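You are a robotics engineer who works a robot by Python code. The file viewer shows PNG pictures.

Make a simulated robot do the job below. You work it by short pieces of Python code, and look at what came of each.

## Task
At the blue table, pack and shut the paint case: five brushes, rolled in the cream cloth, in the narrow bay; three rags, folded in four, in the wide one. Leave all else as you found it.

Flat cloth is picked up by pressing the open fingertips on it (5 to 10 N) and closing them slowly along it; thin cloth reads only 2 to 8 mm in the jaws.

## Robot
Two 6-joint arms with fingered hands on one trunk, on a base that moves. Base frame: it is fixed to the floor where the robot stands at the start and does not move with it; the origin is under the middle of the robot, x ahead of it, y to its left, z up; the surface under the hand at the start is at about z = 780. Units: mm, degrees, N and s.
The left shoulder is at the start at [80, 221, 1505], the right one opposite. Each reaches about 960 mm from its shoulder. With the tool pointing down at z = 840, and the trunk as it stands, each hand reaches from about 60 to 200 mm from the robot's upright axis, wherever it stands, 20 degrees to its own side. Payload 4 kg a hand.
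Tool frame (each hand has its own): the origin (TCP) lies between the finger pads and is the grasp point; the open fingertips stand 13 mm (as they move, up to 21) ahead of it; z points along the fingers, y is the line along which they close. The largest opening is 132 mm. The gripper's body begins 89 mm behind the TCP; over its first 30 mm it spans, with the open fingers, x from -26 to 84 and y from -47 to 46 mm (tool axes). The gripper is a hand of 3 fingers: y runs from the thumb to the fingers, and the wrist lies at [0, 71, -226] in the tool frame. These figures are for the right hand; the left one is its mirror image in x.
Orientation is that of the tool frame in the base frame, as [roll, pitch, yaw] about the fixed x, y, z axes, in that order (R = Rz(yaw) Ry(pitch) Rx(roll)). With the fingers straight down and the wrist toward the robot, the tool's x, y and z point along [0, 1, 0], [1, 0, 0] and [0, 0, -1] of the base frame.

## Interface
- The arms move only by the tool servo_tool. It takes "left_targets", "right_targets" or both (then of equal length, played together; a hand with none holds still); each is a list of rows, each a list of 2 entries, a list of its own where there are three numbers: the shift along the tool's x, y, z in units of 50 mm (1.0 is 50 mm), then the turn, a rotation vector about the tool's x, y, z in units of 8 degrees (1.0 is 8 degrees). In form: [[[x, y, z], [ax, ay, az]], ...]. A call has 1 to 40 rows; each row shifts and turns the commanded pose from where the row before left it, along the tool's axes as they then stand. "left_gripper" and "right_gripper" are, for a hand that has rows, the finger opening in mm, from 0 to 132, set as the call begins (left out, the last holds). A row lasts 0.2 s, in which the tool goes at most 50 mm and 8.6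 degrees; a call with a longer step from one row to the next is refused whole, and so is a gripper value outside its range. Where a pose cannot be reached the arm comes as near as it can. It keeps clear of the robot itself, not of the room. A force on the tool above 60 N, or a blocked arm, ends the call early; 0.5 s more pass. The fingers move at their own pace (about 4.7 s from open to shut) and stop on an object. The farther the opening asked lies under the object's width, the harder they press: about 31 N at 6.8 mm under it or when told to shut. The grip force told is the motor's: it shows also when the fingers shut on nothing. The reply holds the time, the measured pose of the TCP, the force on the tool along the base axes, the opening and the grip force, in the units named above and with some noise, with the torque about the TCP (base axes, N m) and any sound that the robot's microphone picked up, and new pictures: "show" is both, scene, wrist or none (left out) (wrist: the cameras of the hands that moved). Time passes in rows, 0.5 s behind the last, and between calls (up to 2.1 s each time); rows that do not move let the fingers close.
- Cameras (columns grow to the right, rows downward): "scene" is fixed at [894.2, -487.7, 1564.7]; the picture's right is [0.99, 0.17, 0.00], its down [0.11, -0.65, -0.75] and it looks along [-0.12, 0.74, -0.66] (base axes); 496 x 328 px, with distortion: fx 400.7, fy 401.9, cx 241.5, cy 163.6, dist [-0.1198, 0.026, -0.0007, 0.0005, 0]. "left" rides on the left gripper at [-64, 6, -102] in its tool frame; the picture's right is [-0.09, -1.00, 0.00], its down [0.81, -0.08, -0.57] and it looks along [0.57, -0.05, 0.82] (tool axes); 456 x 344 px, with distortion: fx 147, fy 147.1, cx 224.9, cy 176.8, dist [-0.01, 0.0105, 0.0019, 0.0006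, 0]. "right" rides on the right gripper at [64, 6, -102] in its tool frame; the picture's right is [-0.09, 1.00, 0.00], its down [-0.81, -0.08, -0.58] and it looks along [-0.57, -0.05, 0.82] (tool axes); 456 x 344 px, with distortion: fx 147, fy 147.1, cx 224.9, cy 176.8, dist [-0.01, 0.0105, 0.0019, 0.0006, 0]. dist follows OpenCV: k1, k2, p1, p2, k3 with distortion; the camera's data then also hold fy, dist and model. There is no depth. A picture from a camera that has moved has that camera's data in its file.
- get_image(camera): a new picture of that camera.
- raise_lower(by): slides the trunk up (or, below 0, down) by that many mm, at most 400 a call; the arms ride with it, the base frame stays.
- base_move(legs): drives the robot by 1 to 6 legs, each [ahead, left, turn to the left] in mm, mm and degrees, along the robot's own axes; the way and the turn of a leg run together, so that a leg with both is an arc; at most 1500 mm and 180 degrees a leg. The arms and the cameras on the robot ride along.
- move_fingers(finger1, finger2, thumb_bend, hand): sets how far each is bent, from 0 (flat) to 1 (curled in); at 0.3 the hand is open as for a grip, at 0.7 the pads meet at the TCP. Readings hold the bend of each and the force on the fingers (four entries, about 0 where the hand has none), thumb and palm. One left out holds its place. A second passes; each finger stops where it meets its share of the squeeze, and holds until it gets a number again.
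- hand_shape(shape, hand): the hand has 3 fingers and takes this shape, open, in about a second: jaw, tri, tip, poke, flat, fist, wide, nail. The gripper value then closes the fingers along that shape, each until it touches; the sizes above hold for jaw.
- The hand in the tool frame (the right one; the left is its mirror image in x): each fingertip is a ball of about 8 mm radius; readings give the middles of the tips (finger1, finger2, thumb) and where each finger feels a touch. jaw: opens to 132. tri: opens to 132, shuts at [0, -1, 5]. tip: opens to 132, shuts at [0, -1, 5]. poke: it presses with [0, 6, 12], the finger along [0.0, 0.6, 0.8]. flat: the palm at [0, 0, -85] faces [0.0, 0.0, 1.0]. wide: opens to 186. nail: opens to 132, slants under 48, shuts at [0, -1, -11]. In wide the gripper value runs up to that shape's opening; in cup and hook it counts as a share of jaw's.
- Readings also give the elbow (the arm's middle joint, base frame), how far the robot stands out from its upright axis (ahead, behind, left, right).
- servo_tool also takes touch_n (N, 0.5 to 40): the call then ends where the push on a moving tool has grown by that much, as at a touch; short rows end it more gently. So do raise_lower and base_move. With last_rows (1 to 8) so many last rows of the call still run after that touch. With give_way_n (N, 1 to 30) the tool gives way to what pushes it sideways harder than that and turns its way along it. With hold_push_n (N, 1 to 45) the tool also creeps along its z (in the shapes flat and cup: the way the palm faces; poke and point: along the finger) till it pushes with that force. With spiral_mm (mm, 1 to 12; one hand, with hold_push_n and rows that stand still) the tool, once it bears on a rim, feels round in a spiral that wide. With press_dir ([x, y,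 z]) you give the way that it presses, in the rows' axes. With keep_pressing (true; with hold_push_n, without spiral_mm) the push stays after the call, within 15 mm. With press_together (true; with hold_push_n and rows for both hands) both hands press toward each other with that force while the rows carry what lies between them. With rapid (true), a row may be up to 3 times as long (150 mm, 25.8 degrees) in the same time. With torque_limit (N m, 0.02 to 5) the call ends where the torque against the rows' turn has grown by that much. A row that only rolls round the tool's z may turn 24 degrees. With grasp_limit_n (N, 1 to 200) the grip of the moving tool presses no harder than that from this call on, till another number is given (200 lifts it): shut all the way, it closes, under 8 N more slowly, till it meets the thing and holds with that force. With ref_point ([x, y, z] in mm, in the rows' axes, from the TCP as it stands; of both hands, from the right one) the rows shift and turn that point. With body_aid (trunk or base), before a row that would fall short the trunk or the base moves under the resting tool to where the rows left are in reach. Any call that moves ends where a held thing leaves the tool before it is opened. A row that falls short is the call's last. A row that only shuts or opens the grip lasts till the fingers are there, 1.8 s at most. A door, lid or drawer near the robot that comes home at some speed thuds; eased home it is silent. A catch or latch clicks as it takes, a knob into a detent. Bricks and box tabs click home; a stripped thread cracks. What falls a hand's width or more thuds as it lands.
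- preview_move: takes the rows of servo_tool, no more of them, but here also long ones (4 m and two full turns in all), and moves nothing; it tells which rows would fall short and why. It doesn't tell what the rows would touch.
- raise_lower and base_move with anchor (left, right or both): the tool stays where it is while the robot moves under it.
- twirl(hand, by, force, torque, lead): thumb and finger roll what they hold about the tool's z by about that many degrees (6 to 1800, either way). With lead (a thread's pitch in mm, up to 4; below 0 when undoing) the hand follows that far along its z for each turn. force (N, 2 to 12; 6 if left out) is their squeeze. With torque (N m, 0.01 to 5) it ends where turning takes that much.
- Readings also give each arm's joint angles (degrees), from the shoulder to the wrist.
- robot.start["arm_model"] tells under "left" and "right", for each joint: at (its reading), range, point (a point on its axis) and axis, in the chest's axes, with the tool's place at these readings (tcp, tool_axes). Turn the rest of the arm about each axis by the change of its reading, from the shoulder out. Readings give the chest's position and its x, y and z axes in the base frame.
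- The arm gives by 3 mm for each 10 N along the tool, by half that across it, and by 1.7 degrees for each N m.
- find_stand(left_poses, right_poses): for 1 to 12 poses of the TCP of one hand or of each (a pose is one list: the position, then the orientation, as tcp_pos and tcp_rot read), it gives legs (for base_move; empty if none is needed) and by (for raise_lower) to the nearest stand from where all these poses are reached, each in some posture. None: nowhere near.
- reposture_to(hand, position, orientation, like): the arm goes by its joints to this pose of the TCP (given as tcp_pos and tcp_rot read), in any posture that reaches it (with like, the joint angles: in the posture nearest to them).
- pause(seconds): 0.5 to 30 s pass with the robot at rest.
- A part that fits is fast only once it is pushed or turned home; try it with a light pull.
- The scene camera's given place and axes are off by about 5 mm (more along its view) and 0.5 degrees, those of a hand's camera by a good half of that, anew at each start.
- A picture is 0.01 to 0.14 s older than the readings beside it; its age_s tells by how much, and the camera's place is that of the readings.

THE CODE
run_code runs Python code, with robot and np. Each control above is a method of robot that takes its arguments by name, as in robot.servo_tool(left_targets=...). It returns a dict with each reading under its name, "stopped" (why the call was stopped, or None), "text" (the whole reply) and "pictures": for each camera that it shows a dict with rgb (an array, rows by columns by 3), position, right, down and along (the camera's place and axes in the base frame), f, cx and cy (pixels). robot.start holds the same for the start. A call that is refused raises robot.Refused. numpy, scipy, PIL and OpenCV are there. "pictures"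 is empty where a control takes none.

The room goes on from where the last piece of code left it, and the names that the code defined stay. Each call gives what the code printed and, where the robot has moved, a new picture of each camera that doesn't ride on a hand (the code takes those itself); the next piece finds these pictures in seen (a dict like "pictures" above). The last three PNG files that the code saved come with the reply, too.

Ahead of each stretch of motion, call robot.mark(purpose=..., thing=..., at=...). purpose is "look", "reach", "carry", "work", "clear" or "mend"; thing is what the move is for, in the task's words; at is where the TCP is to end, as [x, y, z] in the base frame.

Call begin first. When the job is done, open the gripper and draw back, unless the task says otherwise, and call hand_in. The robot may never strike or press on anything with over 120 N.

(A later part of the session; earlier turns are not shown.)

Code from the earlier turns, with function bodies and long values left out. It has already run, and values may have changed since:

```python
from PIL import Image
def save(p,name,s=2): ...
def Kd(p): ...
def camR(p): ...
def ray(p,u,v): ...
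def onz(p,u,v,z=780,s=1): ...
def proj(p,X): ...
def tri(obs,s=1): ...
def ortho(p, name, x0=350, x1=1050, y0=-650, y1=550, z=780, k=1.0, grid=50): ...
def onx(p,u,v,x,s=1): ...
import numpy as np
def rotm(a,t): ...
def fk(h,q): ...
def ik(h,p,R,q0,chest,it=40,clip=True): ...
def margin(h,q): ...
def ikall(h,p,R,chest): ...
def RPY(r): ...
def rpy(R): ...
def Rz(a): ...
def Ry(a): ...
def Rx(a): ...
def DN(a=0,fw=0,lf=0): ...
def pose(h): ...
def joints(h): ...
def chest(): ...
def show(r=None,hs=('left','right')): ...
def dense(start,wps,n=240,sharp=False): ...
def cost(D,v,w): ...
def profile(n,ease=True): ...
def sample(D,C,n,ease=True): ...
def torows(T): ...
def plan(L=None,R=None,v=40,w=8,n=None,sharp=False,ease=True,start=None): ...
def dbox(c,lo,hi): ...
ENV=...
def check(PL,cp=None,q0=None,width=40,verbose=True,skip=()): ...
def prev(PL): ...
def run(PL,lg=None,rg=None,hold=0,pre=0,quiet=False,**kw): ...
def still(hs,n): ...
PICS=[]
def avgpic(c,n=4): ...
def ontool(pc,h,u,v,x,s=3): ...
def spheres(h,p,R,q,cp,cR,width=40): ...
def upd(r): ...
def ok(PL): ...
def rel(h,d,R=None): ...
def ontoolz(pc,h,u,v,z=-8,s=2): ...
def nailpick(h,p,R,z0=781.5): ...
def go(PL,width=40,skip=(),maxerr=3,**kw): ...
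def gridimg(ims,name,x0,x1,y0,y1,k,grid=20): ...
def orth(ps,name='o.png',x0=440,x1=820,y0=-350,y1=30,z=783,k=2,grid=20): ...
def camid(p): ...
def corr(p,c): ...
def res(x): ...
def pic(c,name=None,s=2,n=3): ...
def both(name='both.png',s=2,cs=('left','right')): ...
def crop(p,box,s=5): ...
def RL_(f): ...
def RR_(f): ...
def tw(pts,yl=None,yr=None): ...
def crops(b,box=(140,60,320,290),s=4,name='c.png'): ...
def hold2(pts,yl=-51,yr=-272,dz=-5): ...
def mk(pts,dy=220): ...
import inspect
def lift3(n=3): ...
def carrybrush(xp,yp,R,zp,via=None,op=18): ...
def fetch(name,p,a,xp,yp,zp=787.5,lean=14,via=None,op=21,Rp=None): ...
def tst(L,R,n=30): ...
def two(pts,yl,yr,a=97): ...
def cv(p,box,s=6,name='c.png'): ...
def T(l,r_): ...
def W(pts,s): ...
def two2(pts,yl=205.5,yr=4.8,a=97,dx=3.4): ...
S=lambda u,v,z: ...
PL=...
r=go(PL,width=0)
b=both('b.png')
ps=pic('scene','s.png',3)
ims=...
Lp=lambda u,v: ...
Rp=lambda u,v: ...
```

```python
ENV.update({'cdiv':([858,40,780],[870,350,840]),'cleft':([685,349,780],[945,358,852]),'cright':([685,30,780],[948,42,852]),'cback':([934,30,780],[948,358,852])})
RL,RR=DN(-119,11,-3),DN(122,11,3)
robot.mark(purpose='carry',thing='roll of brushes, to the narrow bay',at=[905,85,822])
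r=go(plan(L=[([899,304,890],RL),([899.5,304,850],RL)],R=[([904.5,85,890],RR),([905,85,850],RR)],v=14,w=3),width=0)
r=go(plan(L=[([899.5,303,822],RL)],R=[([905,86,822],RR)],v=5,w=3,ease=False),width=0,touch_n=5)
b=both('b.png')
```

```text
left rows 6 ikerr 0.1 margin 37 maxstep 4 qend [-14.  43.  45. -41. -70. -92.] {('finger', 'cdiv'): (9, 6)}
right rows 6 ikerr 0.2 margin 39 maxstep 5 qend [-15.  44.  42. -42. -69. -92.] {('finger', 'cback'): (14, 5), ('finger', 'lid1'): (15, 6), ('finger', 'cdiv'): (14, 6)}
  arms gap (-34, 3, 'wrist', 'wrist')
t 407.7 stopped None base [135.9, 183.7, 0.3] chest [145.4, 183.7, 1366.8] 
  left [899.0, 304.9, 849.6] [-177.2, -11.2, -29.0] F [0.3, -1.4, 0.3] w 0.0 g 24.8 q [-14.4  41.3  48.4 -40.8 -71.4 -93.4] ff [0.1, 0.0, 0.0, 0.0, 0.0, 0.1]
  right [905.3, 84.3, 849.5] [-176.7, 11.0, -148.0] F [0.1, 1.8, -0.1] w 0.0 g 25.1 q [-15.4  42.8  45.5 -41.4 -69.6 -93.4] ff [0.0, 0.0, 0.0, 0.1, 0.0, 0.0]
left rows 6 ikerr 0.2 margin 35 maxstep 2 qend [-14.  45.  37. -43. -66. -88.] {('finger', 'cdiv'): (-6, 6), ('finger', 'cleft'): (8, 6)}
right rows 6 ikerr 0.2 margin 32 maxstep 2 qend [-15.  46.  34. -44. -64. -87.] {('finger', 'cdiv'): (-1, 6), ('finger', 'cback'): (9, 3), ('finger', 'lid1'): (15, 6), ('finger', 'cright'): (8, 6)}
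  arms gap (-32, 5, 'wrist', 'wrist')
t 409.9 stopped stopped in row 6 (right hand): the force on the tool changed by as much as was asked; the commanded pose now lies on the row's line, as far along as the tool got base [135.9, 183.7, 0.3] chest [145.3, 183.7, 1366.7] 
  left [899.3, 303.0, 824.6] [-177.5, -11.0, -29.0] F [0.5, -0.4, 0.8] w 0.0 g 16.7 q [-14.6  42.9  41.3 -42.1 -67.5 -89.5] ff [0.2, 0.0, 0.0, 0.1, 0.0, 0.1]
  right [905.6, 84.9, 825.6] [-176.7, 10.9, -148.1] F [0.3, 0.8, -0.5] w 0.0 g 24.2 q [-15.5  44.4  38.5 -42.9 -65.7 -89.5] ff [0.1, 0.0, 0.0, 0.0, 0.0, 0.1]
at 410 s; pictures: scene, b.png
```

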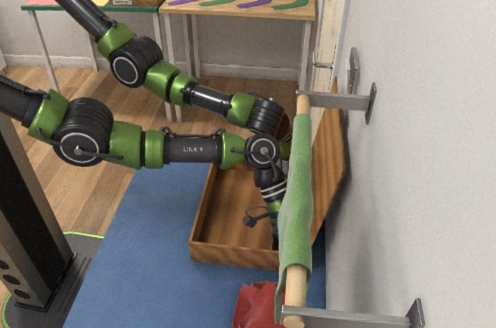

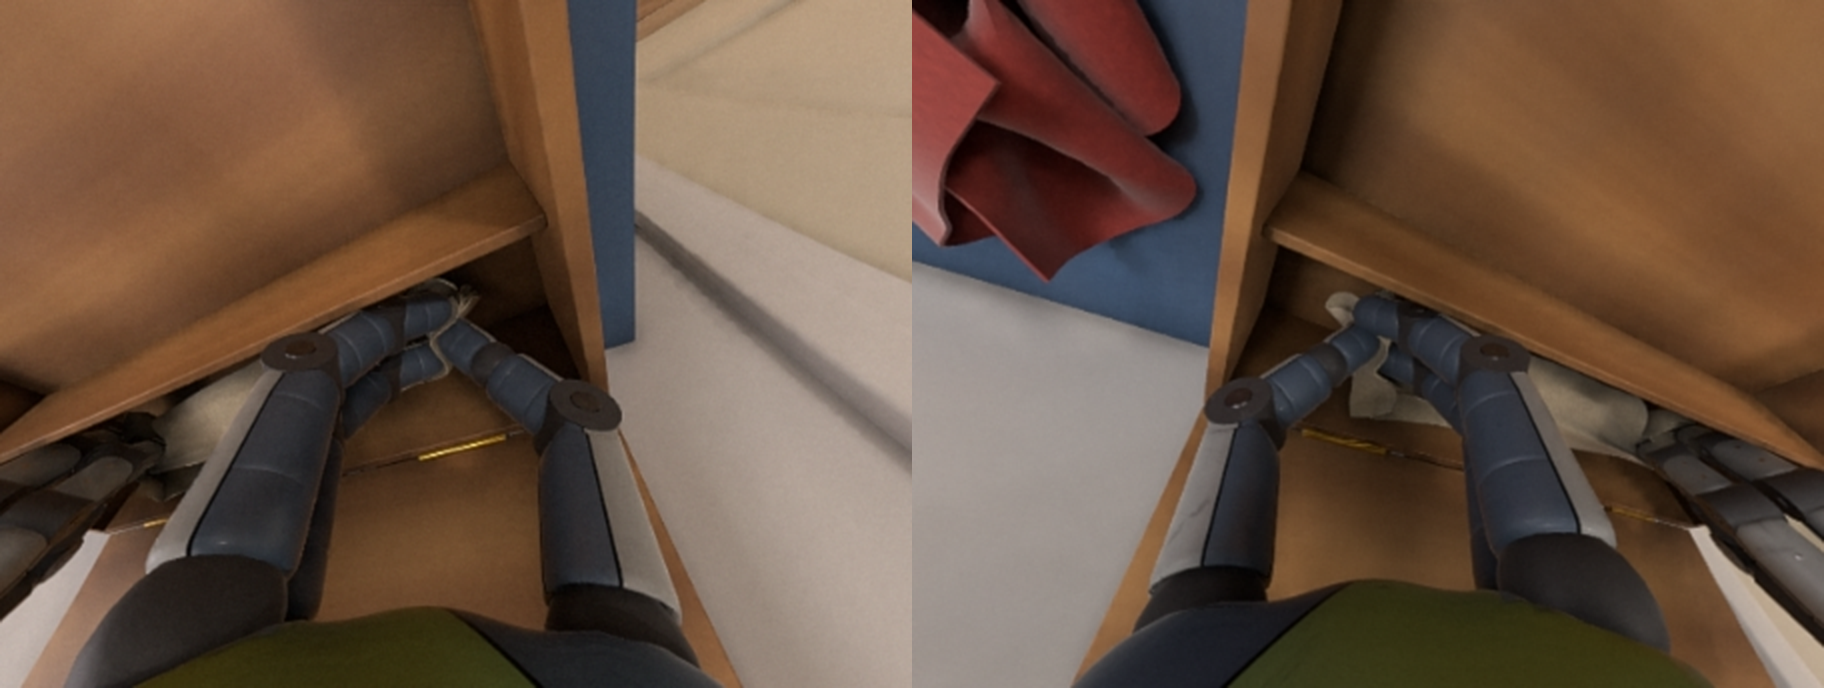

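```python
robot.mark(purpose='clear',thing='roll of brushes',at=[880,75,905])
r=run(plan(L=[([904,304,828],RL)],R=[([909,85,828],RR)],n=2),hold=2,lg=17,rg=17)
r=go(plan(L=[([903,306,862],RL),([885,315,905],DN(-135,11,-3))],R=[([908,83,862],RR),([890,74,905],DN(138,11,3))],v=12,w=4),width=17)
b=both('b.png')
```

```text
t 412.3 stopped None base [135.9, 183.7, 0.3] chest [145.5, 183.7, 1366.8] 
  left [903.7, 304.2, 828.8] [-177.3, -11.0, -29.0] F [0.4, 0.8, 0.7] w 16.8 g 0.0 q [-14.4  43.7  40.4 -42.1 -67.3 -89.6] ff [0.0, 0.0, 0.0, 0.0, 0.0, 0.0]
  right [909.3, 84.9, 828.9] [-176.8, 11.0, -148.2] F [3.6, 0.7, 0.6] w 17.1 g 0.1 q [-15.3  45.3  37.5 -42.8 -65.6 -89.4] ff [3.3, 0.0, 0.1, 0.0, 0.1, 0.0]
left rows 9 ikerr 0.3 margin 36 maxstep 5 qend [ -13.   35.   67.  -35.  -71. -116.] {('finger', 'cdiv'): (-4, 0), ('finger', 'cback'): (9, 0), ('finger', 'cleft'): (6, 0)}
right rows 9 ikerr 0.1 margin 33 maxstep 5 qend [ -14.   36.   66.  -35.  -70. -117.] {('finger', 'cdiv'): (0, 0), ('finger', 'cback'): (2, 0), ('finger', 'cright'): (5, 0), ('finger', 'lid1'): (9, 0), ('palm', 'lid1'): (13, 0)}
  arms gap (-30, 0, 'wrist', 'wrist')
t 415.2 stopped None base [135.9, 183.7, 0.3] chest [144.9, 183.6, 1366.8] 
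  left [883.9, 314.7, 905.5] [-174.3, -9.6, -45.0] F [0.0, 0.1, 0.8] w 16.8 g 0.0 q [ -13.2   34.4   69.1  -34.9  -72.1 -116.6] ff [0.0, 0.0, 0.1, 0.0, 0.1, 0.1]
  right [888.6, 73.2, 904.0] [-173.7, 9.3, -131.6] F [1.0, 0.4, -1.1] w 17.1 g 0.1 q [ -14.1   34.9   68.   -34.8  -70.3 -117.7] ff [0.0, 0.1, 0.0, 0.0, 0.0, 0.0]
at 415 s; pictures: scene, b.png
```

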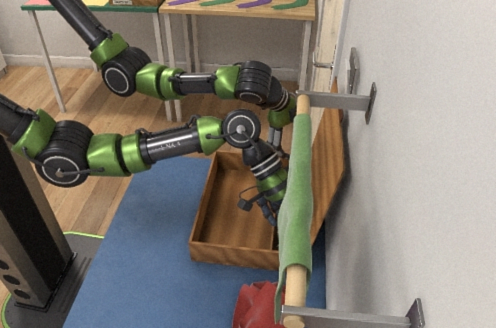

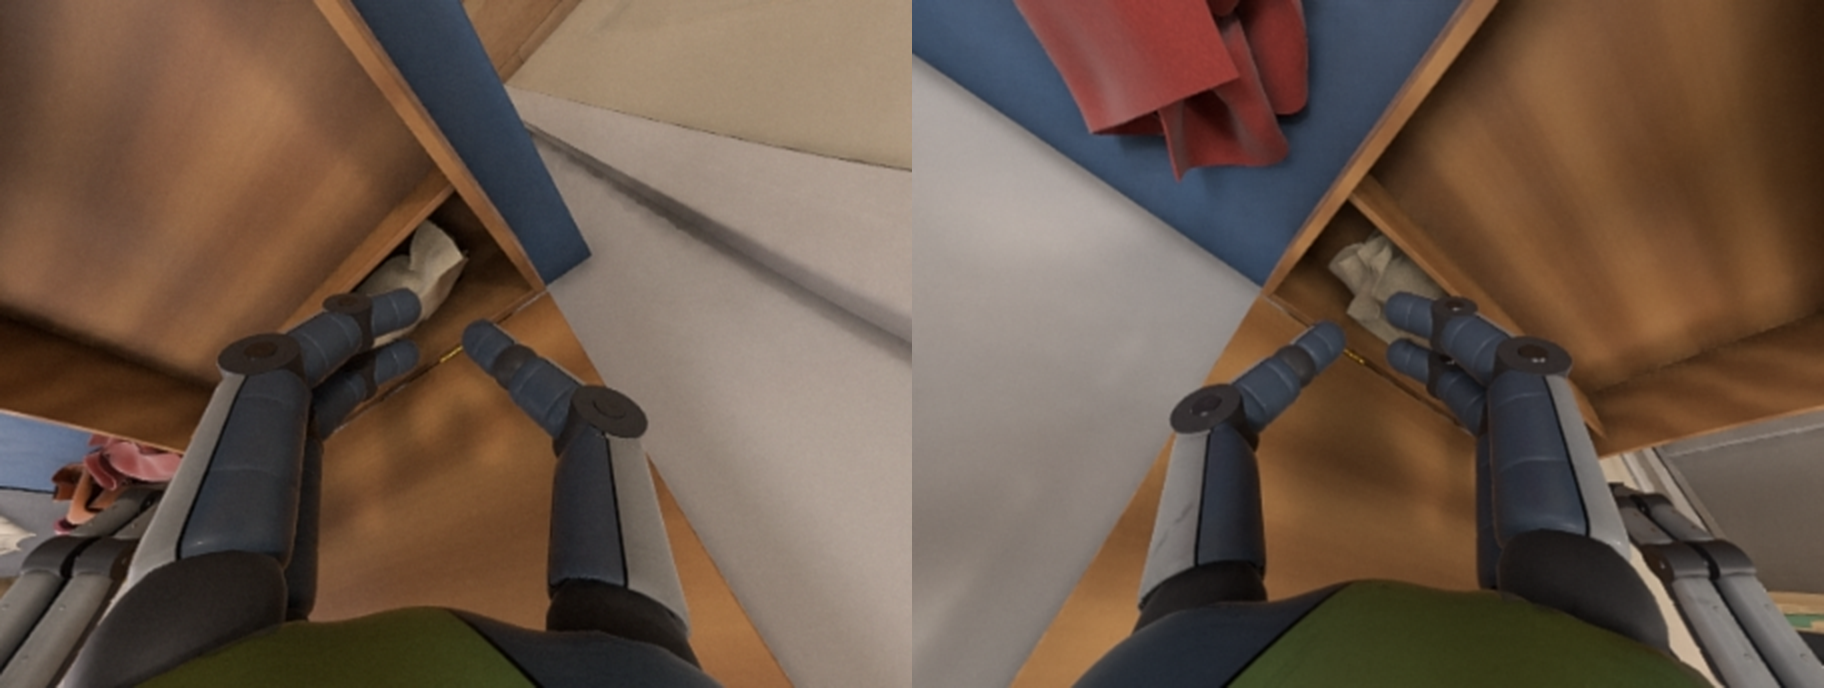

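```python
print(r['trunk travel left (down, up)'], robot.start['arm_model']['left']['range'])
c0,cR=chest()
for cz in (1450,1550,1650,1750):
  for fw in (0,15,30,45):
    out=[]
    for h,y,a in (('left',-48,-172),('right',-250,172)):
        cp=np.array([145,-149,cz]); q=joints(h); 
        for it in range(6): q,e=ik(h,cR.T@(np.array([905,y,1278])-cp),cR.T@DN(a,fw,0),q,[0,0,0])
        out.append((np.round(q).tolist(),round(float(e),1)))
    print(cz,fw,out)
# old pictures that show the green rag
g=[]
for i,p in enumerate(PICS):
    if p['cam']!='scene':
        rgb=p['rgb'].astype(int); m=(rgb[...,1]>rgb[...,0]+15)&(rgb[...,1]>rgb[...,2]+25)&(rgb[...,1]>90); m[270:]=0
        uv=proj(p,np.array([[900,-149,1180.]])) if True else None
        g.append((i,p['cam'],int(m.sum()),np.round(np.ravel(uv)).tolist()))
print([x for x in g if 0<x[3][0]<456 and 0<x[3][1]<344 and x[2]>300][:20])
```

```text
[-620.0, 220.0] [[-107.0, 107.0], [-66.0, 124.0], [0.0, 0.0], [2.0, 147.0], [-164.0, 164.0], [-115.0, 115.0], [-172.0, 172.0]]
1450 0 [([-12.0, 62.0, 69.0, -13.0, -93.0, -165.0], 0.0), ([-12.0, 61.0, 70.0, -13.0, -93.0, -165.0], 0.0)]
1450 15 [([-13.0, 52.0, 86.0, -16.0, -85.0, -165.0], 0.0), ([-13.0, 52.0, 87.0, -16.0, -85.0, -165.0], 0.0)]
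1450 30 [([-15.0, 43.0, 98.0, -19.0, -72.0, -163.0], 0.0), ([-14.0, 42.0, 98.0, -19.0, -73.0, -163.0], 0.0)]
1450 45 [([-16.0, 34.0, 105.0, -25.0, -56.0, -158.0], 0.0), ([-15.0, 33.0, 105.0, -25.0, -57.0, -158.0], 0.0)]
1550 0 [([-12.0, 53.0, 70.0, -13.0, -84.0, -163.0], 0.0), ([-12.0, 52.0, 70.0, -13.0, -85.0, -163.0], 0.0)]
1550 15 [([-13.0, 43.0, 85.0, -16.0, -75.0, -162.0], 0.0), ([-13.0, 42.0, 86.0, -16.0, -75.0, -162.0], 0.3)]
1550 30 [([-15.0, 33.0, 95.0, -21.0, -61.0, -158.0], 0.3), ([-14.0, 33.0, 96.0, -21.0, -61.0, -158.0], 0.3)]
1550 45 [([-16.0, 25.0, 100.0, -30.0, -44.0, -150.0], 0.0), ([-15.0, 24.0, 100.0, -30.0, -44.0, -150.0], 0.0)]
1650 0 [([-12.0, 46.0, 64.0, -13.0, -73.0, -161.0], 0.2), ([-12.0, 46.0, 65.0, -13.0, -73.0, -161.0], 0.2)]
1650 15 [([-13.0, 36.0, 79.0, -18.0, -63.0, -158.0], 0.1), ([-13.0, 35.0, 80.0, -18.0, -63.0, -158.0], 0.1)]
1650 30 [([-15.0, 27.0, 88.0, -25.0, -48.0, -152.0], 0.1), ([-14.0, 26.0, 88.0, -25.0, -49.0, -152.0], 0.1)]
1650 45 [([-16.0, 19.0, 90.0, -41.0, -32.0, -136.0], 0.2), ([-15.0, 19.0, 91.0, -41.0, -32.0, -136.0], 0.2)]
1750 0 [([-12.0, 44.0, 52.0, -15.0, -59.0, -157.0], 0.1), ([-12.0, 43.0, 53.0, -15.0, -59.0, -157.0], 0.1)]
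1750 15 [([-13.0, 32.0, 68.0, -21.0, -49.0, -152.0], 0.0), ([-13.0, 32.0, 69.0, -21.0, -49.0, -152.0], 0.0)]
1750 30 [([-15.0, 24.0, 75.0, -33.0, -35.0, -140.0], 0.1), ([-14.0, 23.0, 76.0, -33.0, -35.0, -141.0], 0.0)]
1750 45 [([-16.0, 18.0, 75.0, -67.0, -22.0, -107.0], 0.0), ([-15.0, 18.0, 76.0, -66.0, -22.0, -108.0], 0.0)]
Traceback (most recent call last):
  File "code137", line 14, in <module>
    if p['cam']!='scene':
       ~^^^^^^^
KeyError: 'cam'
at 415 s; pictures: none, as the robot has not moved
```

```python
g=[]
for i,p in enumerate(PICS):
    if p['rgb'].shape[1]==456:
        d=np.array([900,-149,1180.])-np.array(p['position']); 
        zc=d@np.array(p['along'])
        if zc>0:
            u=p['cx']+p['f']*(d@np.array(p['right']))/zc; v=p['cy']+p['f']*(d@np.array(p['down']))/zc
            if 0<u<456 and 0<v<344: g.append((i,int(u),int(v),np.round(p['position']).tolist()))
print(len(PICS),g[:30])
ps=pic('scene'); cv(ps,(255,80,375,328),5)
```

```text
207 [(95, 339, 314, [760.0, 17.0, 1143.0]), (96, 124, 310, [754.0, -340.0, 1148.0]), (99, 338, 314, [760.0, 17.0, 1143.0]), (100, 124, 310, [754.0, -340.0, 1148.0])]
at 415 s; pictures: c.png
```

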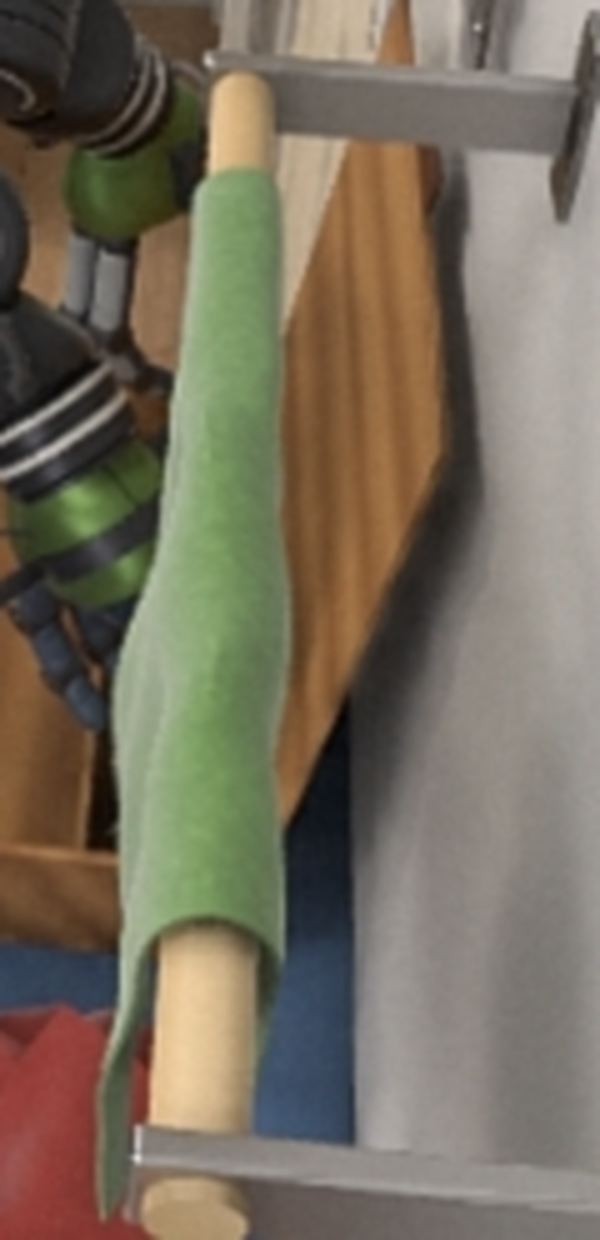

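```python
ims=[np.array(Image.fromarray(PICS[i]['rgb']).resize((912,688),Image.LANCZOS)) for i in (95,96)]
Image.fromarray(np.hstack(ims)).save('c.png'); print('saved')
# rail radius and height from the scene picture
print('front L',tri([(ps,255+113/5,80+680/5)],1) if False else '')
for z in (1250,1260,1270): print(z,[np.round(onz(ps,255+u/5,80+v/5,z)) for u,v in [(160,960),(255,960),(212,150),(274,150),(210,918),(238,168)]])
```

```text
saved
front L 
1250 [array([ 901., -281., 1250.]), array([ 919., -279., 1250.]), array([ 895.,  -18., 1250.]), array([ 912.,  -16., 1250.]), array([ 910., -271., 1250.]), array([ 902.,  -26., 1250.])]
1260 [array([ 901., -288., 1260.]), array([ 918., -285., 1260.]), array([ 895.,  -33., 1260.]), array([ 911.,  -31., 1260.]), array([ 909., -278., 1260.]), array([ 902.,  -41., 1260.])]
1270 [array([ 901., -294., 1270.]), array([ 917., -292., 1270.]), array([ 895.,  -48., 1270.]), array([ 911.,  -46., 1270.]), array([ 909., -285., 1270.]), array([ 902.,  -56., 1270.])]
at 415 s; pictures: c.png
```

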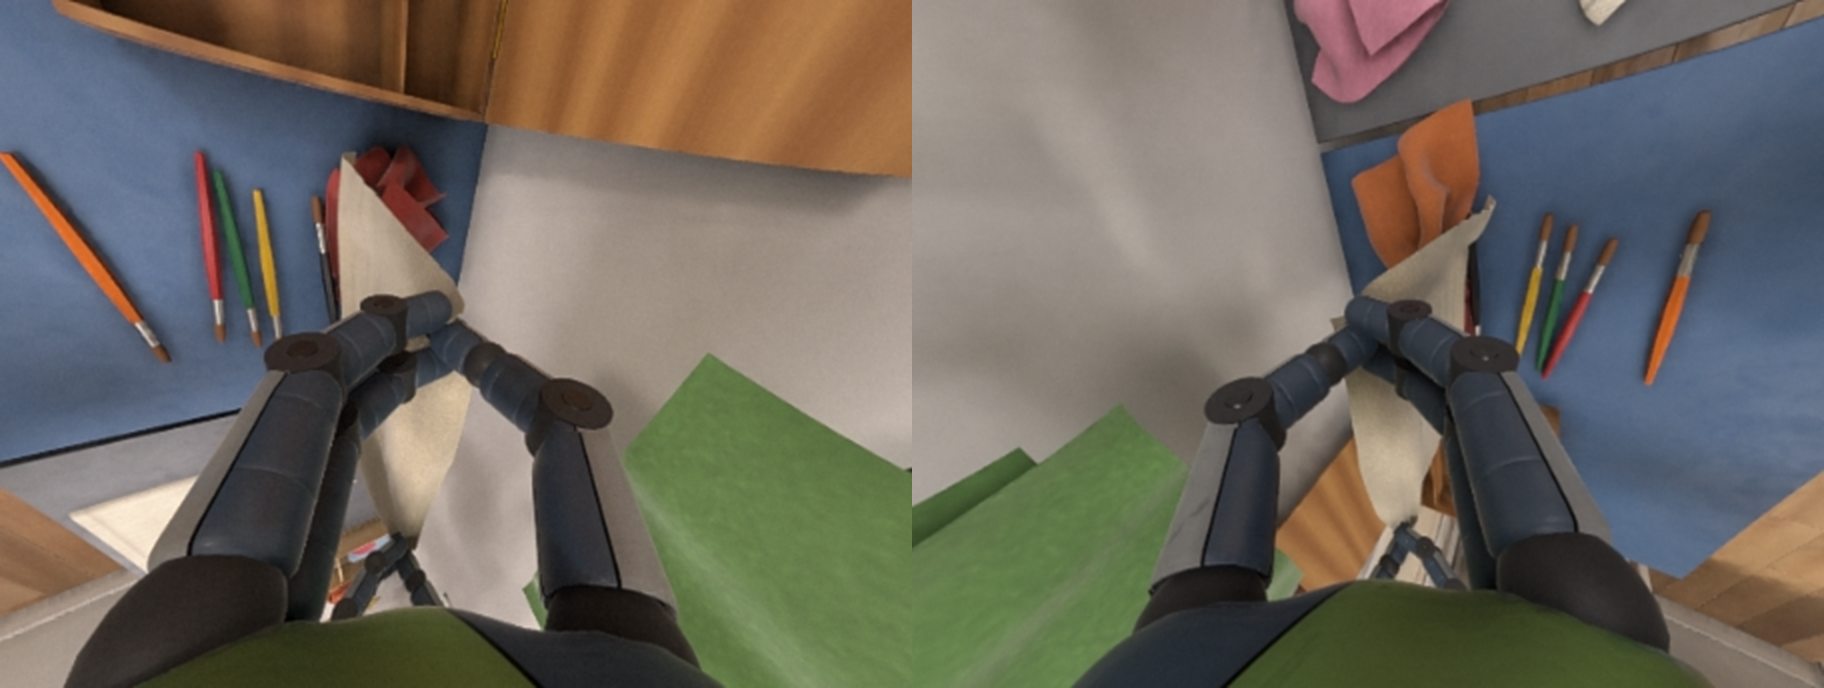

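```python
def ray(p,u,v,s=1):
    a=onz(p,u,v,0,s); c=np.array(p['position'],float); d=a-c; 
    d/=np.linalg.norm(d)
    if d@np.array(p['along'])<0: d=-d
    return c,d
def onx(p,u,v,x,s=1):
    c,d=ray(p,u,v,s); return c+d*(x-c[0])/d[0]
print('front R',np.round(onx(PICS[96],1120-912,406,898,2)))
for x in (912,918,925): print('back R',x,np.round(onx(PICS[96],1020-912,449,x,2)))
print('front L',np.round(onx(PICS[95],710,354,897,2)),'back L?',[np.round(onx(PICS[95],908,469,x,2)) for x in (910,915)])
print('front R tri',tri([(PICS[96],(1120-912)/2,203),(ps,255+108/5,80+1218/5)],1))
```

```text
Traceback (most recent call last):
  File "code140", line 2, in ray
    a=onz(p,u,v,0,s); c=np.array(p['position'],float); d=a-c;
  File "code2", line 13, in onz
    r=ray(p,u,v); o=np.array(p['position'],float); return o+r*(z-o[2])/r[2]
  File "code140", line 2, in ray
    a=onz(p,u,v,0,s); c=np.array(p['position'],float); d=a-c;
  File "code2", line 13, in onz
    r=ray(p,u,v); o=np.array(p['position'],float); return o+r*(z-o[2])/r[2]
RecursionError: maximum recursion depth exceeded
at 415 s; pictures: none, as the robot has not moved
```

```python
import cv2
print(PICS[96].keys())
def ray(p,u,v):
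    K=np.array([[p['f'],0,p['cx']],[0,p.get('fy',p['f']),p['cy']],[0,0,1.]])
    xy=cv2.undistortPoints(np.array([[[u,v]]],float),K,np.array(p['dist'],float))[0,0]
    d=xy[0]*np.array(p['right'],float)+xy[1]*np.array(p['down'],float)+np.array(p['along'],float)
    return d/np.linalg.norm(d)
print([np.round(onz(ps,255+u/5,80+v/5,1260)) for u,v in [(160,960),(212,150)]],'expected [901,-288],[895,-33]')
def onx(p,u,v,x,s=1):
    c=np.array(p['position'],float); d=onz(p,u,v,0,s)-c; return c+d*(x-c[0])/d[0]
print('front R',np.round(onx(PICS[96],1120-912,406,898,2)))
for x in (912,918,925): print('back R',x,np.round(onx(PICS[96],1020-912,449,x,2)))
print('front L',np.round(onx(PICS[95],710,354,897,2)),'back L?',[np.round(onx(PICS[95],908,469,x,2)) for x in (910,915)])
print('front R tri',tri([(PICS[96],(1120-912)/2,203),(ps,255+108/5,80+1218/5)],1))
```

```text
dict_keys(['position', 'right', 'down', 'along', 'f', 'cx', 'cy', 'fy', 'dist', 'model', 'age_s', 'rgb', 'cam'])
[array([ 901., -288., 1260.]), array([ 895.,  -33., 1260.])] expected [901,-288],[895,-33]
front R [ 898. -266. 1126.]
back R 912 [ 912. -268. 1155.]
back R 918 [ 918. -266. 1155.]
back R 925 [ 925. -262. 1156.]
front L [ 897.  -30. 1116.] back L? [array([ 910.,  -37., 1166.]), array([ 915.,  -38., 1167.])]
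front R tri (array([ 897.4, -268.5, 1125.8]), [2.0, 2.0])
at 415 s; pictures: none, as the robot has not moved
```

```python
robot.mark(purpose='clear',thing='paint case',at=[885,80,965])
r=go(plan(L=[([880,308,965],DN(-168,12,-3))],R=[([885,80,965],DN(168,12,3))],v=20,w=7),width=30,lg=36,rg=36)
b=both('b.png')
ims=[np.array(Image.fromarray(b[0]['rgb'][100:300,150:300]).resize((750,1000),Image.LANCZOS)),np.array(Image.fromarray(b[1]['rgb'][100:300,150:300]).resize((750,1000),Image.LANCZOS))]
im=np.hstack(ims).astype(float); im=255*(im/255)**0.7
Image.fromarray(im.astype(np.uint8)).save('c.png')
m=robot.start['arm_model']['left']; print(np.round(m['point']),np.round(m['axis'],2))
```

```text
left rows 6 ikerr 0.1 margin 17 maxstep 8 qend [ -11.   32.   82.  -15.  -65. -155.] {}
right rows 6 ikerr 0.3 margin 19 maxstep 7 qend [ -12.   33.   81.  -17.  -65. -153.] {}
  arms gap (7, 0, 'wrist', 'wrist')
t 416.9 stopped None base [135.9, 183.7, 0.3] chest [144.8, 183.6, 1366.8] 
  left [880.4, 307.8, 964.9] [-168.7, -5.5, -78.3] F [0.1, 0.0, 0.2] w 36.2 g 0.1 q [ -10.9   30.9   83.9  -15.3  -65.2 -155.1] ff [0.1, 0.0, 0.1, 0.1, 0.0, 0.0]
  right [885.0, 80.4, 965.1] [-169.0, 5.5, -101.7] F [0.2, -0.3, -0.5] w 36.2 g 0.2 q [ -12.1   32.    82.2  -16.9  -65.4 -153.1] ff [0.0, 0.0, 0.0, 0.0, 0.0, 0.0]
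[[  74.  220.  104.]
 [  74.  220.    0.]
 [ 141.  220.  -90.]
 [ 329.  221. -277.]
 [ 442.  221. -304.]
 [ 673.  221. -279.]
 [ 660.  221. -348.]] [[-0.  -0.   1. ]
 [ 0.  -1.  -0. ]
 [ 0.   0.   0. ]
 [ 0.  -1.  -0. ]
 [-1.  -0.  -0.1]
 [ 0.  -1.  -0. ]
 [ 0.2 -0.   1. ]]
at 417 s; pictures: scene, b.png, c.png
```

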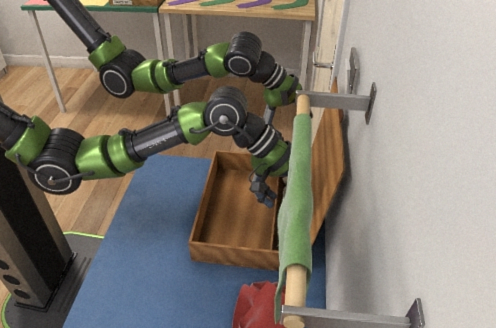

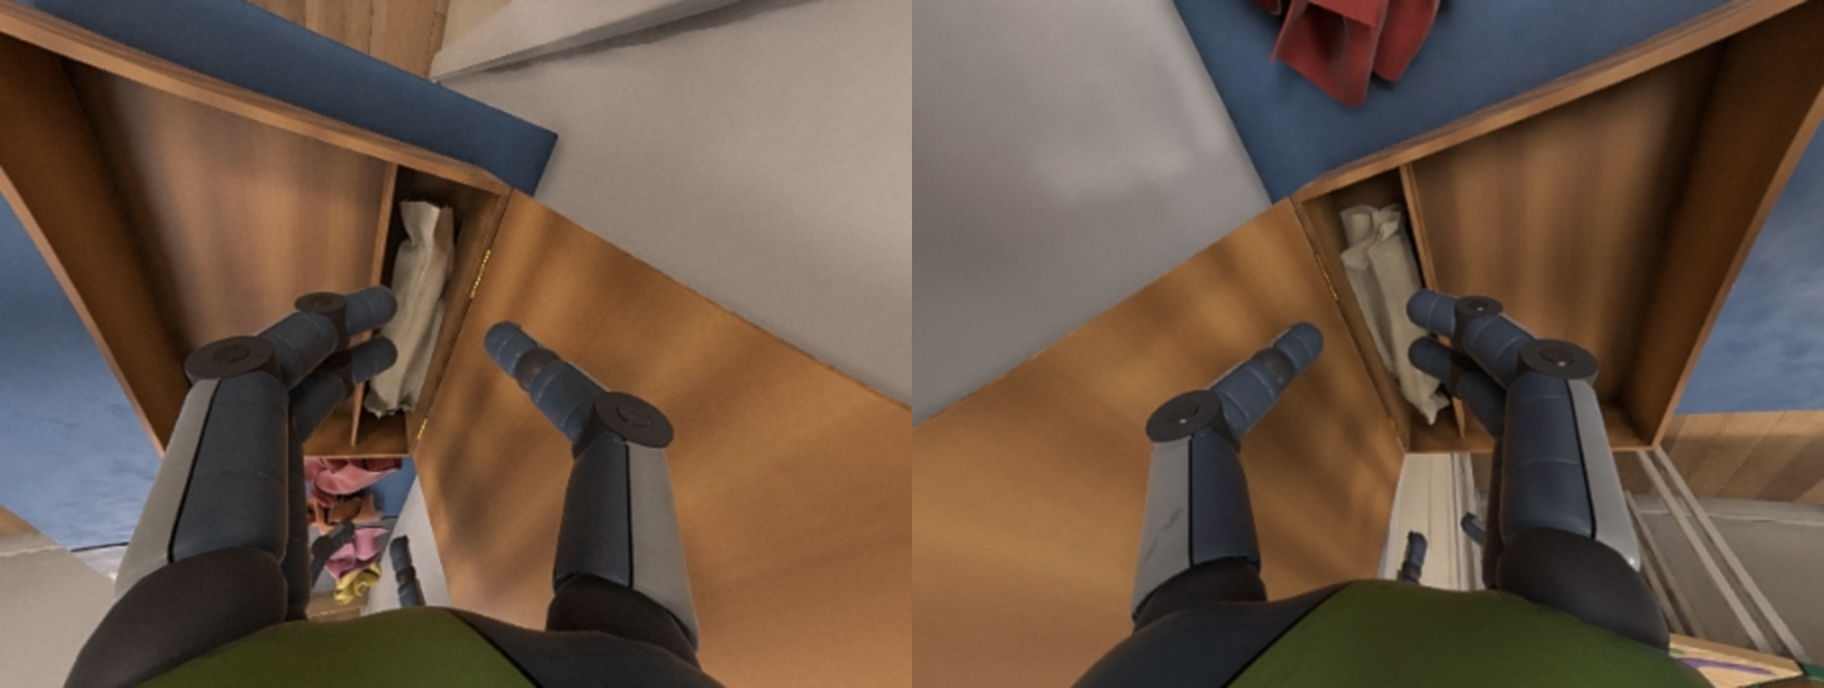

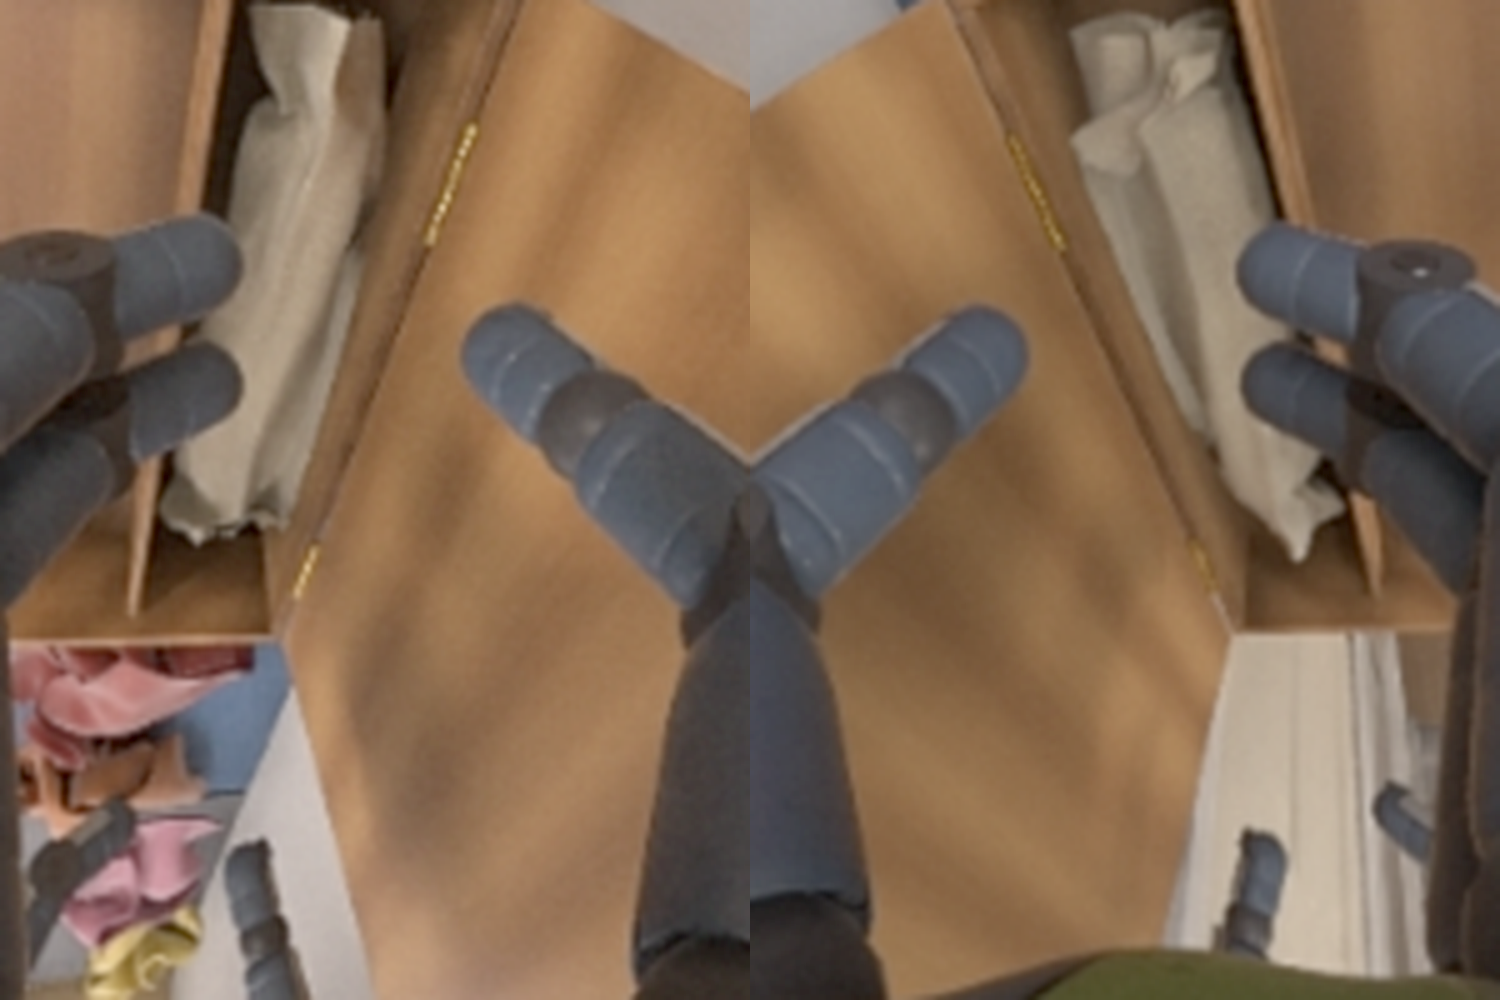

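```python
def Rz(d): 
    d=np.radians(d); return np.array([[np.cos(d),-np.sin(d),0],[np.sin(d),np.cos(d),0],[0,0,1]])
def inplane(h,p,fw,cp,a=165):
    s=1 if h=='left' else -1; sh=cp+np.array([74,220.5*s,0]); psi=0
    for it in range(20):
        R=Rz(psi)@DN(-a*s,fw,0); w=np.array(p)+R@np.array([0,71,-226.]); psi=0.5*psi+0.5*np.degrees(np.arctan2(w[1]-sh[1],w[0]-sh[0]))
    return Rz(psi)@DN(-a*s,fw,0)
def IPW(pts,yc,half,cp,a=165):
    L=[(np.array([x,yc+half,z],float),inplane('left',[x,yc+half,z],fw,cp,a)) for x,z,fw in pts]
    R=[(np.array([x,yc-half,z],float),inplane('right',[x,yc-half,z],fw,cp,a)) for x,z,fw in pts]
    return L,R
c0,cR=chest()
L,R=IPW([(800,985,28),(745,1000,45)],c0[1],106,c0)
PL1=plan(L=L,R=R,v=30,w=7); check(PL1,width=36); print(ok(PL1))
cp=np.array([145,-149,c0[2]])
L0,R0=IPW([(745,1000,45)],-149,106,cp)
L,R=IPW([(760,1010,60),(785,1025,75),(810,1040,90),(835,1058,105),(860,1075,118),(885,1090,128),(897,1135,130)],-149,104,cp)
PL2=plan(L=L,R=R,v=30,w=6,start={'left':L0[0],'right':R0[0]})
q0={}
for h in PL1:
    q=joints(h)
    for p,Rr in PL1[h]: q,e=ik(h,cR.T@(p-c0),cR.T@Rr,q,[0,0,0])
    q0[h]=q
check(PL2,cp=cp,q0=q0,width=36)
q=q0['right']
for p,Rr in PL2['right']:
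    q,e=ik('right',cR.T@(p-cp),cR.T@Rr,q,[0,0,0]); print(np.round(p),np.round(q),round(float(e),1))
```

```text
left rows 7 ikerr 0.1 margin 11 maxstep 9 qend [ -15.   -4.  121.  -17.  -34. -154.] {}
right rows 7 ikerr 0.1 margin 11 maxstep 10 qend [ -14.   -5.  122.  -17.  -34. -154.] {}
True
left rows 18 ikerr 33.6 margin 0 maxstep 48 qend [ -12.   36.   35. -164.  -98.   13.] {('wrist', 'cfront'): (-7, 14), ('wrist', 'cright'): (-2, 15), ('finger', 'hang'): (-22, 18)}
right rows 18 ikerr 33.7 margin 0 maxstep 48 qend [ -11.   35.   37. -164.  -97.   13.] {('finger', 'hang'): (-22, 18)}
[ 745. -255. 1000.] [ -14.   -5.  122.  -17.  -34. -154.] 0.2
[ 746. -255. 1001.] [ -14.   -5.  121.  -19.  -31. -152.] 0.0
[ 750. -254. 1004.] [ -14.   -7.  120.  -24.  -25. -147.] 0.0
[ 756. -253. 1008.] [ -14.   -8.  118.  -35.  -17. -135.] 0.2
[ 764. -253. 1012.] [ -14.   -8.  115.  -61.  -11. -108.] 0.0
[ 773. -253. 1018.] [ -13.   -7.  112. -108.  -10.  -60.] 0.0
[ 783. -253. 1024.] [ -13.   -6.  108. -140.  -15.  -27.] 0.0
[ 793. -253. 1030.] [ -13.   -5.  103. -154.  -22.  -13.] 0.0
[ 802. -253. 1035.] [ -13.   -3.   98. -161.  -30.   -5.] 0.1
[ 812. -253. 1041.] [ -13.   -0.   93. -164.  -39.   -1.] 2.0
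[ 821. -253. 1048.] [ -12.    2.   87. -164.  -47.    3.] 11.1
[ 831. -253. 1055.] [ -12.    6.   80. -164.  -56.    5.] 18.1
[ 841. -253. 1062.] [ -12.   10.   73. -164.  -65.    7.] 23.9
[ 852. -253. 1070.] [ -12.   15.   64. -164.  -74.    9.] 28.6
[ 864. -253. 1077.] [ -12.   21.   54. -164.  -84.   10.] 32.1
[ 879. -253. 1085.] [ -11.   30.   37. -164.  -97.   13.] 33.7
[ 891. -253. 1104.] [ -11.   37.   28. -164. -103.   14.] 33.2
[ 896. -253. 1125.] [ -11.   35.   34. -164.  -99.   13.] 33.6
[ 897. -253. 1135.] [ -11.   35.   37. -164.  -97.   13.] 33.6
at 417 s; pictures: scene
```

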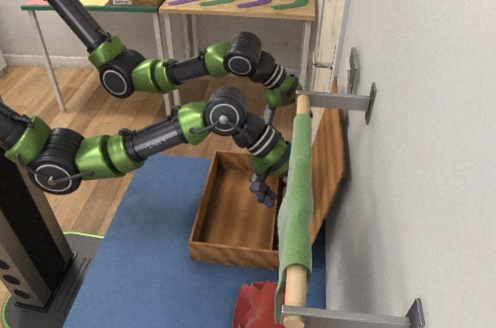

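```python
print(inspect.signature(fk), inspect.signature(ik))
m=robot.start['arm_model']['right']; Ta=np.array(m['tool_axes']); ax=np.array(m['axis'][6]); print(Ta@ax, Ta.T@ax)
out=fk('right',joints('right')); print([np.shape(o) for o in out])
for cz in (1367,1300):
  for fw in (115,125,135):
    for a in (165,):
        cp=np.array([145,-149,cz]); p=np.array([897,-253,1140.])
        q,e=np.array([-10,25,50,0,70,-165.]),0
        for it in range(5): q,e=ik('right',cR.T@(p-cp),cR.T@(Rz(10)@DN(a,fw,0)),q,[0,0,0])
        print(cz,fw,np.round(q),round(float(e),1))
```

```text
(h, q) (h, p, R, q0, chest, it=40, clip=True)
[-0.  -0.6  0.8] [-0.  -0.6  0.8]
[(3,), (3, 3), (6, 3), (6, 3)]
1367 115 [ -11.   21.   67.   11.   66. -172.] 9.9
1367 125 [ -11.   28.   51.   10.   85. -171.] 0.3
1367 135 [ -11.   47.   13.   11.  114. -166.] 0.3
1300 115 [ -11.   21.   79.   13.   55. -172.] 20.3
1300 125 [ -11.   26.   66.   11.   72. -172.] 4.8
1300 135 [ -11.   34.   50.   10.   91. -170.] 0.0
at 417 s; pictures: none, as the robot has not moved
```

```python
def FK(h,q,cp=None):
    c0,cR=chest(); cp=c0 if cp is None else cp
    o=fk(h,np.array(q,float)); return cp+cR@o[0],cR@o[1]
def IK(h,p,R,q,cp=None):
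    c0,cR=chest(); cp=c0 if cp is None else cp
    q=np.array(q,float)
    for it in range(5): q,e=ik(h,cR.T@(np.array(p,float)-cp),cR.T@R,q,[0,0,0])
    return q,e
def P0(h,p,fw,cp=None):
    c0,cR=chest(); cp=c0 if cp is None else cp
    s=1 if h=='left' else -1; sh=cp+cR@np.array([74,220.5*s,0])
    return np.array(p,float),Rz(np.degrees(np.arctan2(p[1]-sh[1],p[0]-sh[0])))@DN(0,fw,0)
from scipy.spatial.transform import Rotation as Rot
def JP(goal,v=40,w=8):
    # joint-space path from the present posture to goal joints
    out={}
    for n in range(3,60):
        ok_=True
        for h,qg in goal.items():
            q0=joints(h); p0,R0=pose(h); f0=FK(h,q0); T=[]
            for i in range(n+1):
                t=i/n; s=0.65*t+0.35*(3*t*t-2*t**3)
                p,R=FK(h,q0+(qg-q0)*s); T.append((p+(p0-f0[0])*(1-s),R if i else R0))
            for (p,R),(p2,R2) in zip(T,T[1:]):
                if np.linalg.norm(p2-p)>v or np.degrees(Rot.from_matrix(R.T@R2).magnitude())>w: ok_=False
            out[h]=T
        if ok_: return out
c0,cR=chest(); goal={}
for h,s in (('left',1),('right',-1)):
    q,e=IK(h,*P0(h,[770,c0[1]+s*112,1040],70),[-10,10,100,0,-50,0]); print(h,np.round(q),e); goal[h]=q
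PL1=JP(goal); print(len(PL1['left'])); check(PL1,width=36); print(ok(PL1))
print([np.round(p).tolist() for p,_ in PL1['right'][::3]])
```

```text
left [-12.   7. 121.   0. -99.   0.] 0.11018272845848026
right [-11.   7. 122.  -0. -99.   0.] 0.11120236844227517
25
left rows 24 ikerr 0.3 margin 16 maxstep 8 qend [-12.   7. 122.  -0. -99.   0.] {}
right rows 24 ikerr 0.3 margin 16 maxstep 7 qend [-11.   7. 122.  -0. -99.   0.] {}
  arms gap (13, 13, 'finger', 'finger')
True
[[885.0, 80.0, 965.0], [869.0, 102.0, 965.0], [853.0, 126.0, 972.0], [840.0, 143.0, 987.0], [830.0, 148.0, 1006.0], [819.0, 138.0, 1024.0], [806.0, 118.0, 1036.0], [789.0, 94.0, 1040.0], [770.0, 72.0, 1040.0]]
at 417 s; pictures: scene
```

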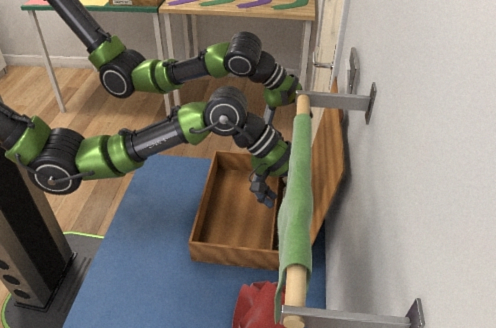

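```python
def straight(PL):
    out={}
    for h,T in PL.items():
        n=len(T)-1; out[h]=[]
        for i,(p,R) in enumerate(T):
            t=i/n; s=0.65*t+0.35*(3*t*t-2*t**3); out[h].append((T[0][0]+(T[-1][0]-T[0][0])*s,R))
    return out
goal={}
for h,s in (('left',1),('right',-1)):
    q,e=IK(h,*P0(h,[790,c0[1]+s*112,1050],88),[-10,10,100,0,-50,0]); goal[h]=q
PL1=straight(JP(goal,w=8.3))
robot.mark(purpose='reach',thing='green rag, front corners',at=[790,-261,1050])
r=go(PL1,width=36)
r=robot.base_move(legs=[[2,-333,0]]); upd(r); print(r['stopped'],r['robot x, y, heading'],r['chest position'])
b=both('b.png'); ps=pic('scene','s.png',3)
```

```text
left rows 23 ikerr 0.1 margin 21 maxstep 8 qend [-11.   1. 119.  -0. -72.   0.] {}
right rows 23 ikerr 0.1 margin 23 maxstep 8 qend [-10.   0. 119.  -0. -72.   0.] {}
t 422.0 stopped None base [135.9, 183.7, 0.3] chest [142.6, 183.6, 1366.8] 
  left [790.1, 295.5, 1049.5] [92.3, 0.1, 79.3] F [0.3, -0.1, -0.5] w 36.2 g 0.1 q [-11.3   0.6 119.3  -0.1 -72.    0.3] ff [0.0, 0.0, 0.0, 0.1, 0.0, 0.0]
  right [789.0, 71.5, 1050.5] [91.8, 0.1, 100.6] F [3.5, -0.6, -2.4] w 36.2 g 0.0 q [-10.6  -0.1 120.   -0.4 -71.6   0.3] ff [0.0, 0.0, 0.0, 0.0, 0.1, 0.0]
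None [145.7, -145.3, -0.2] [144.8, -144.4, 1366.8]
at 425 s; pictures: scene, b.png, s.png
```

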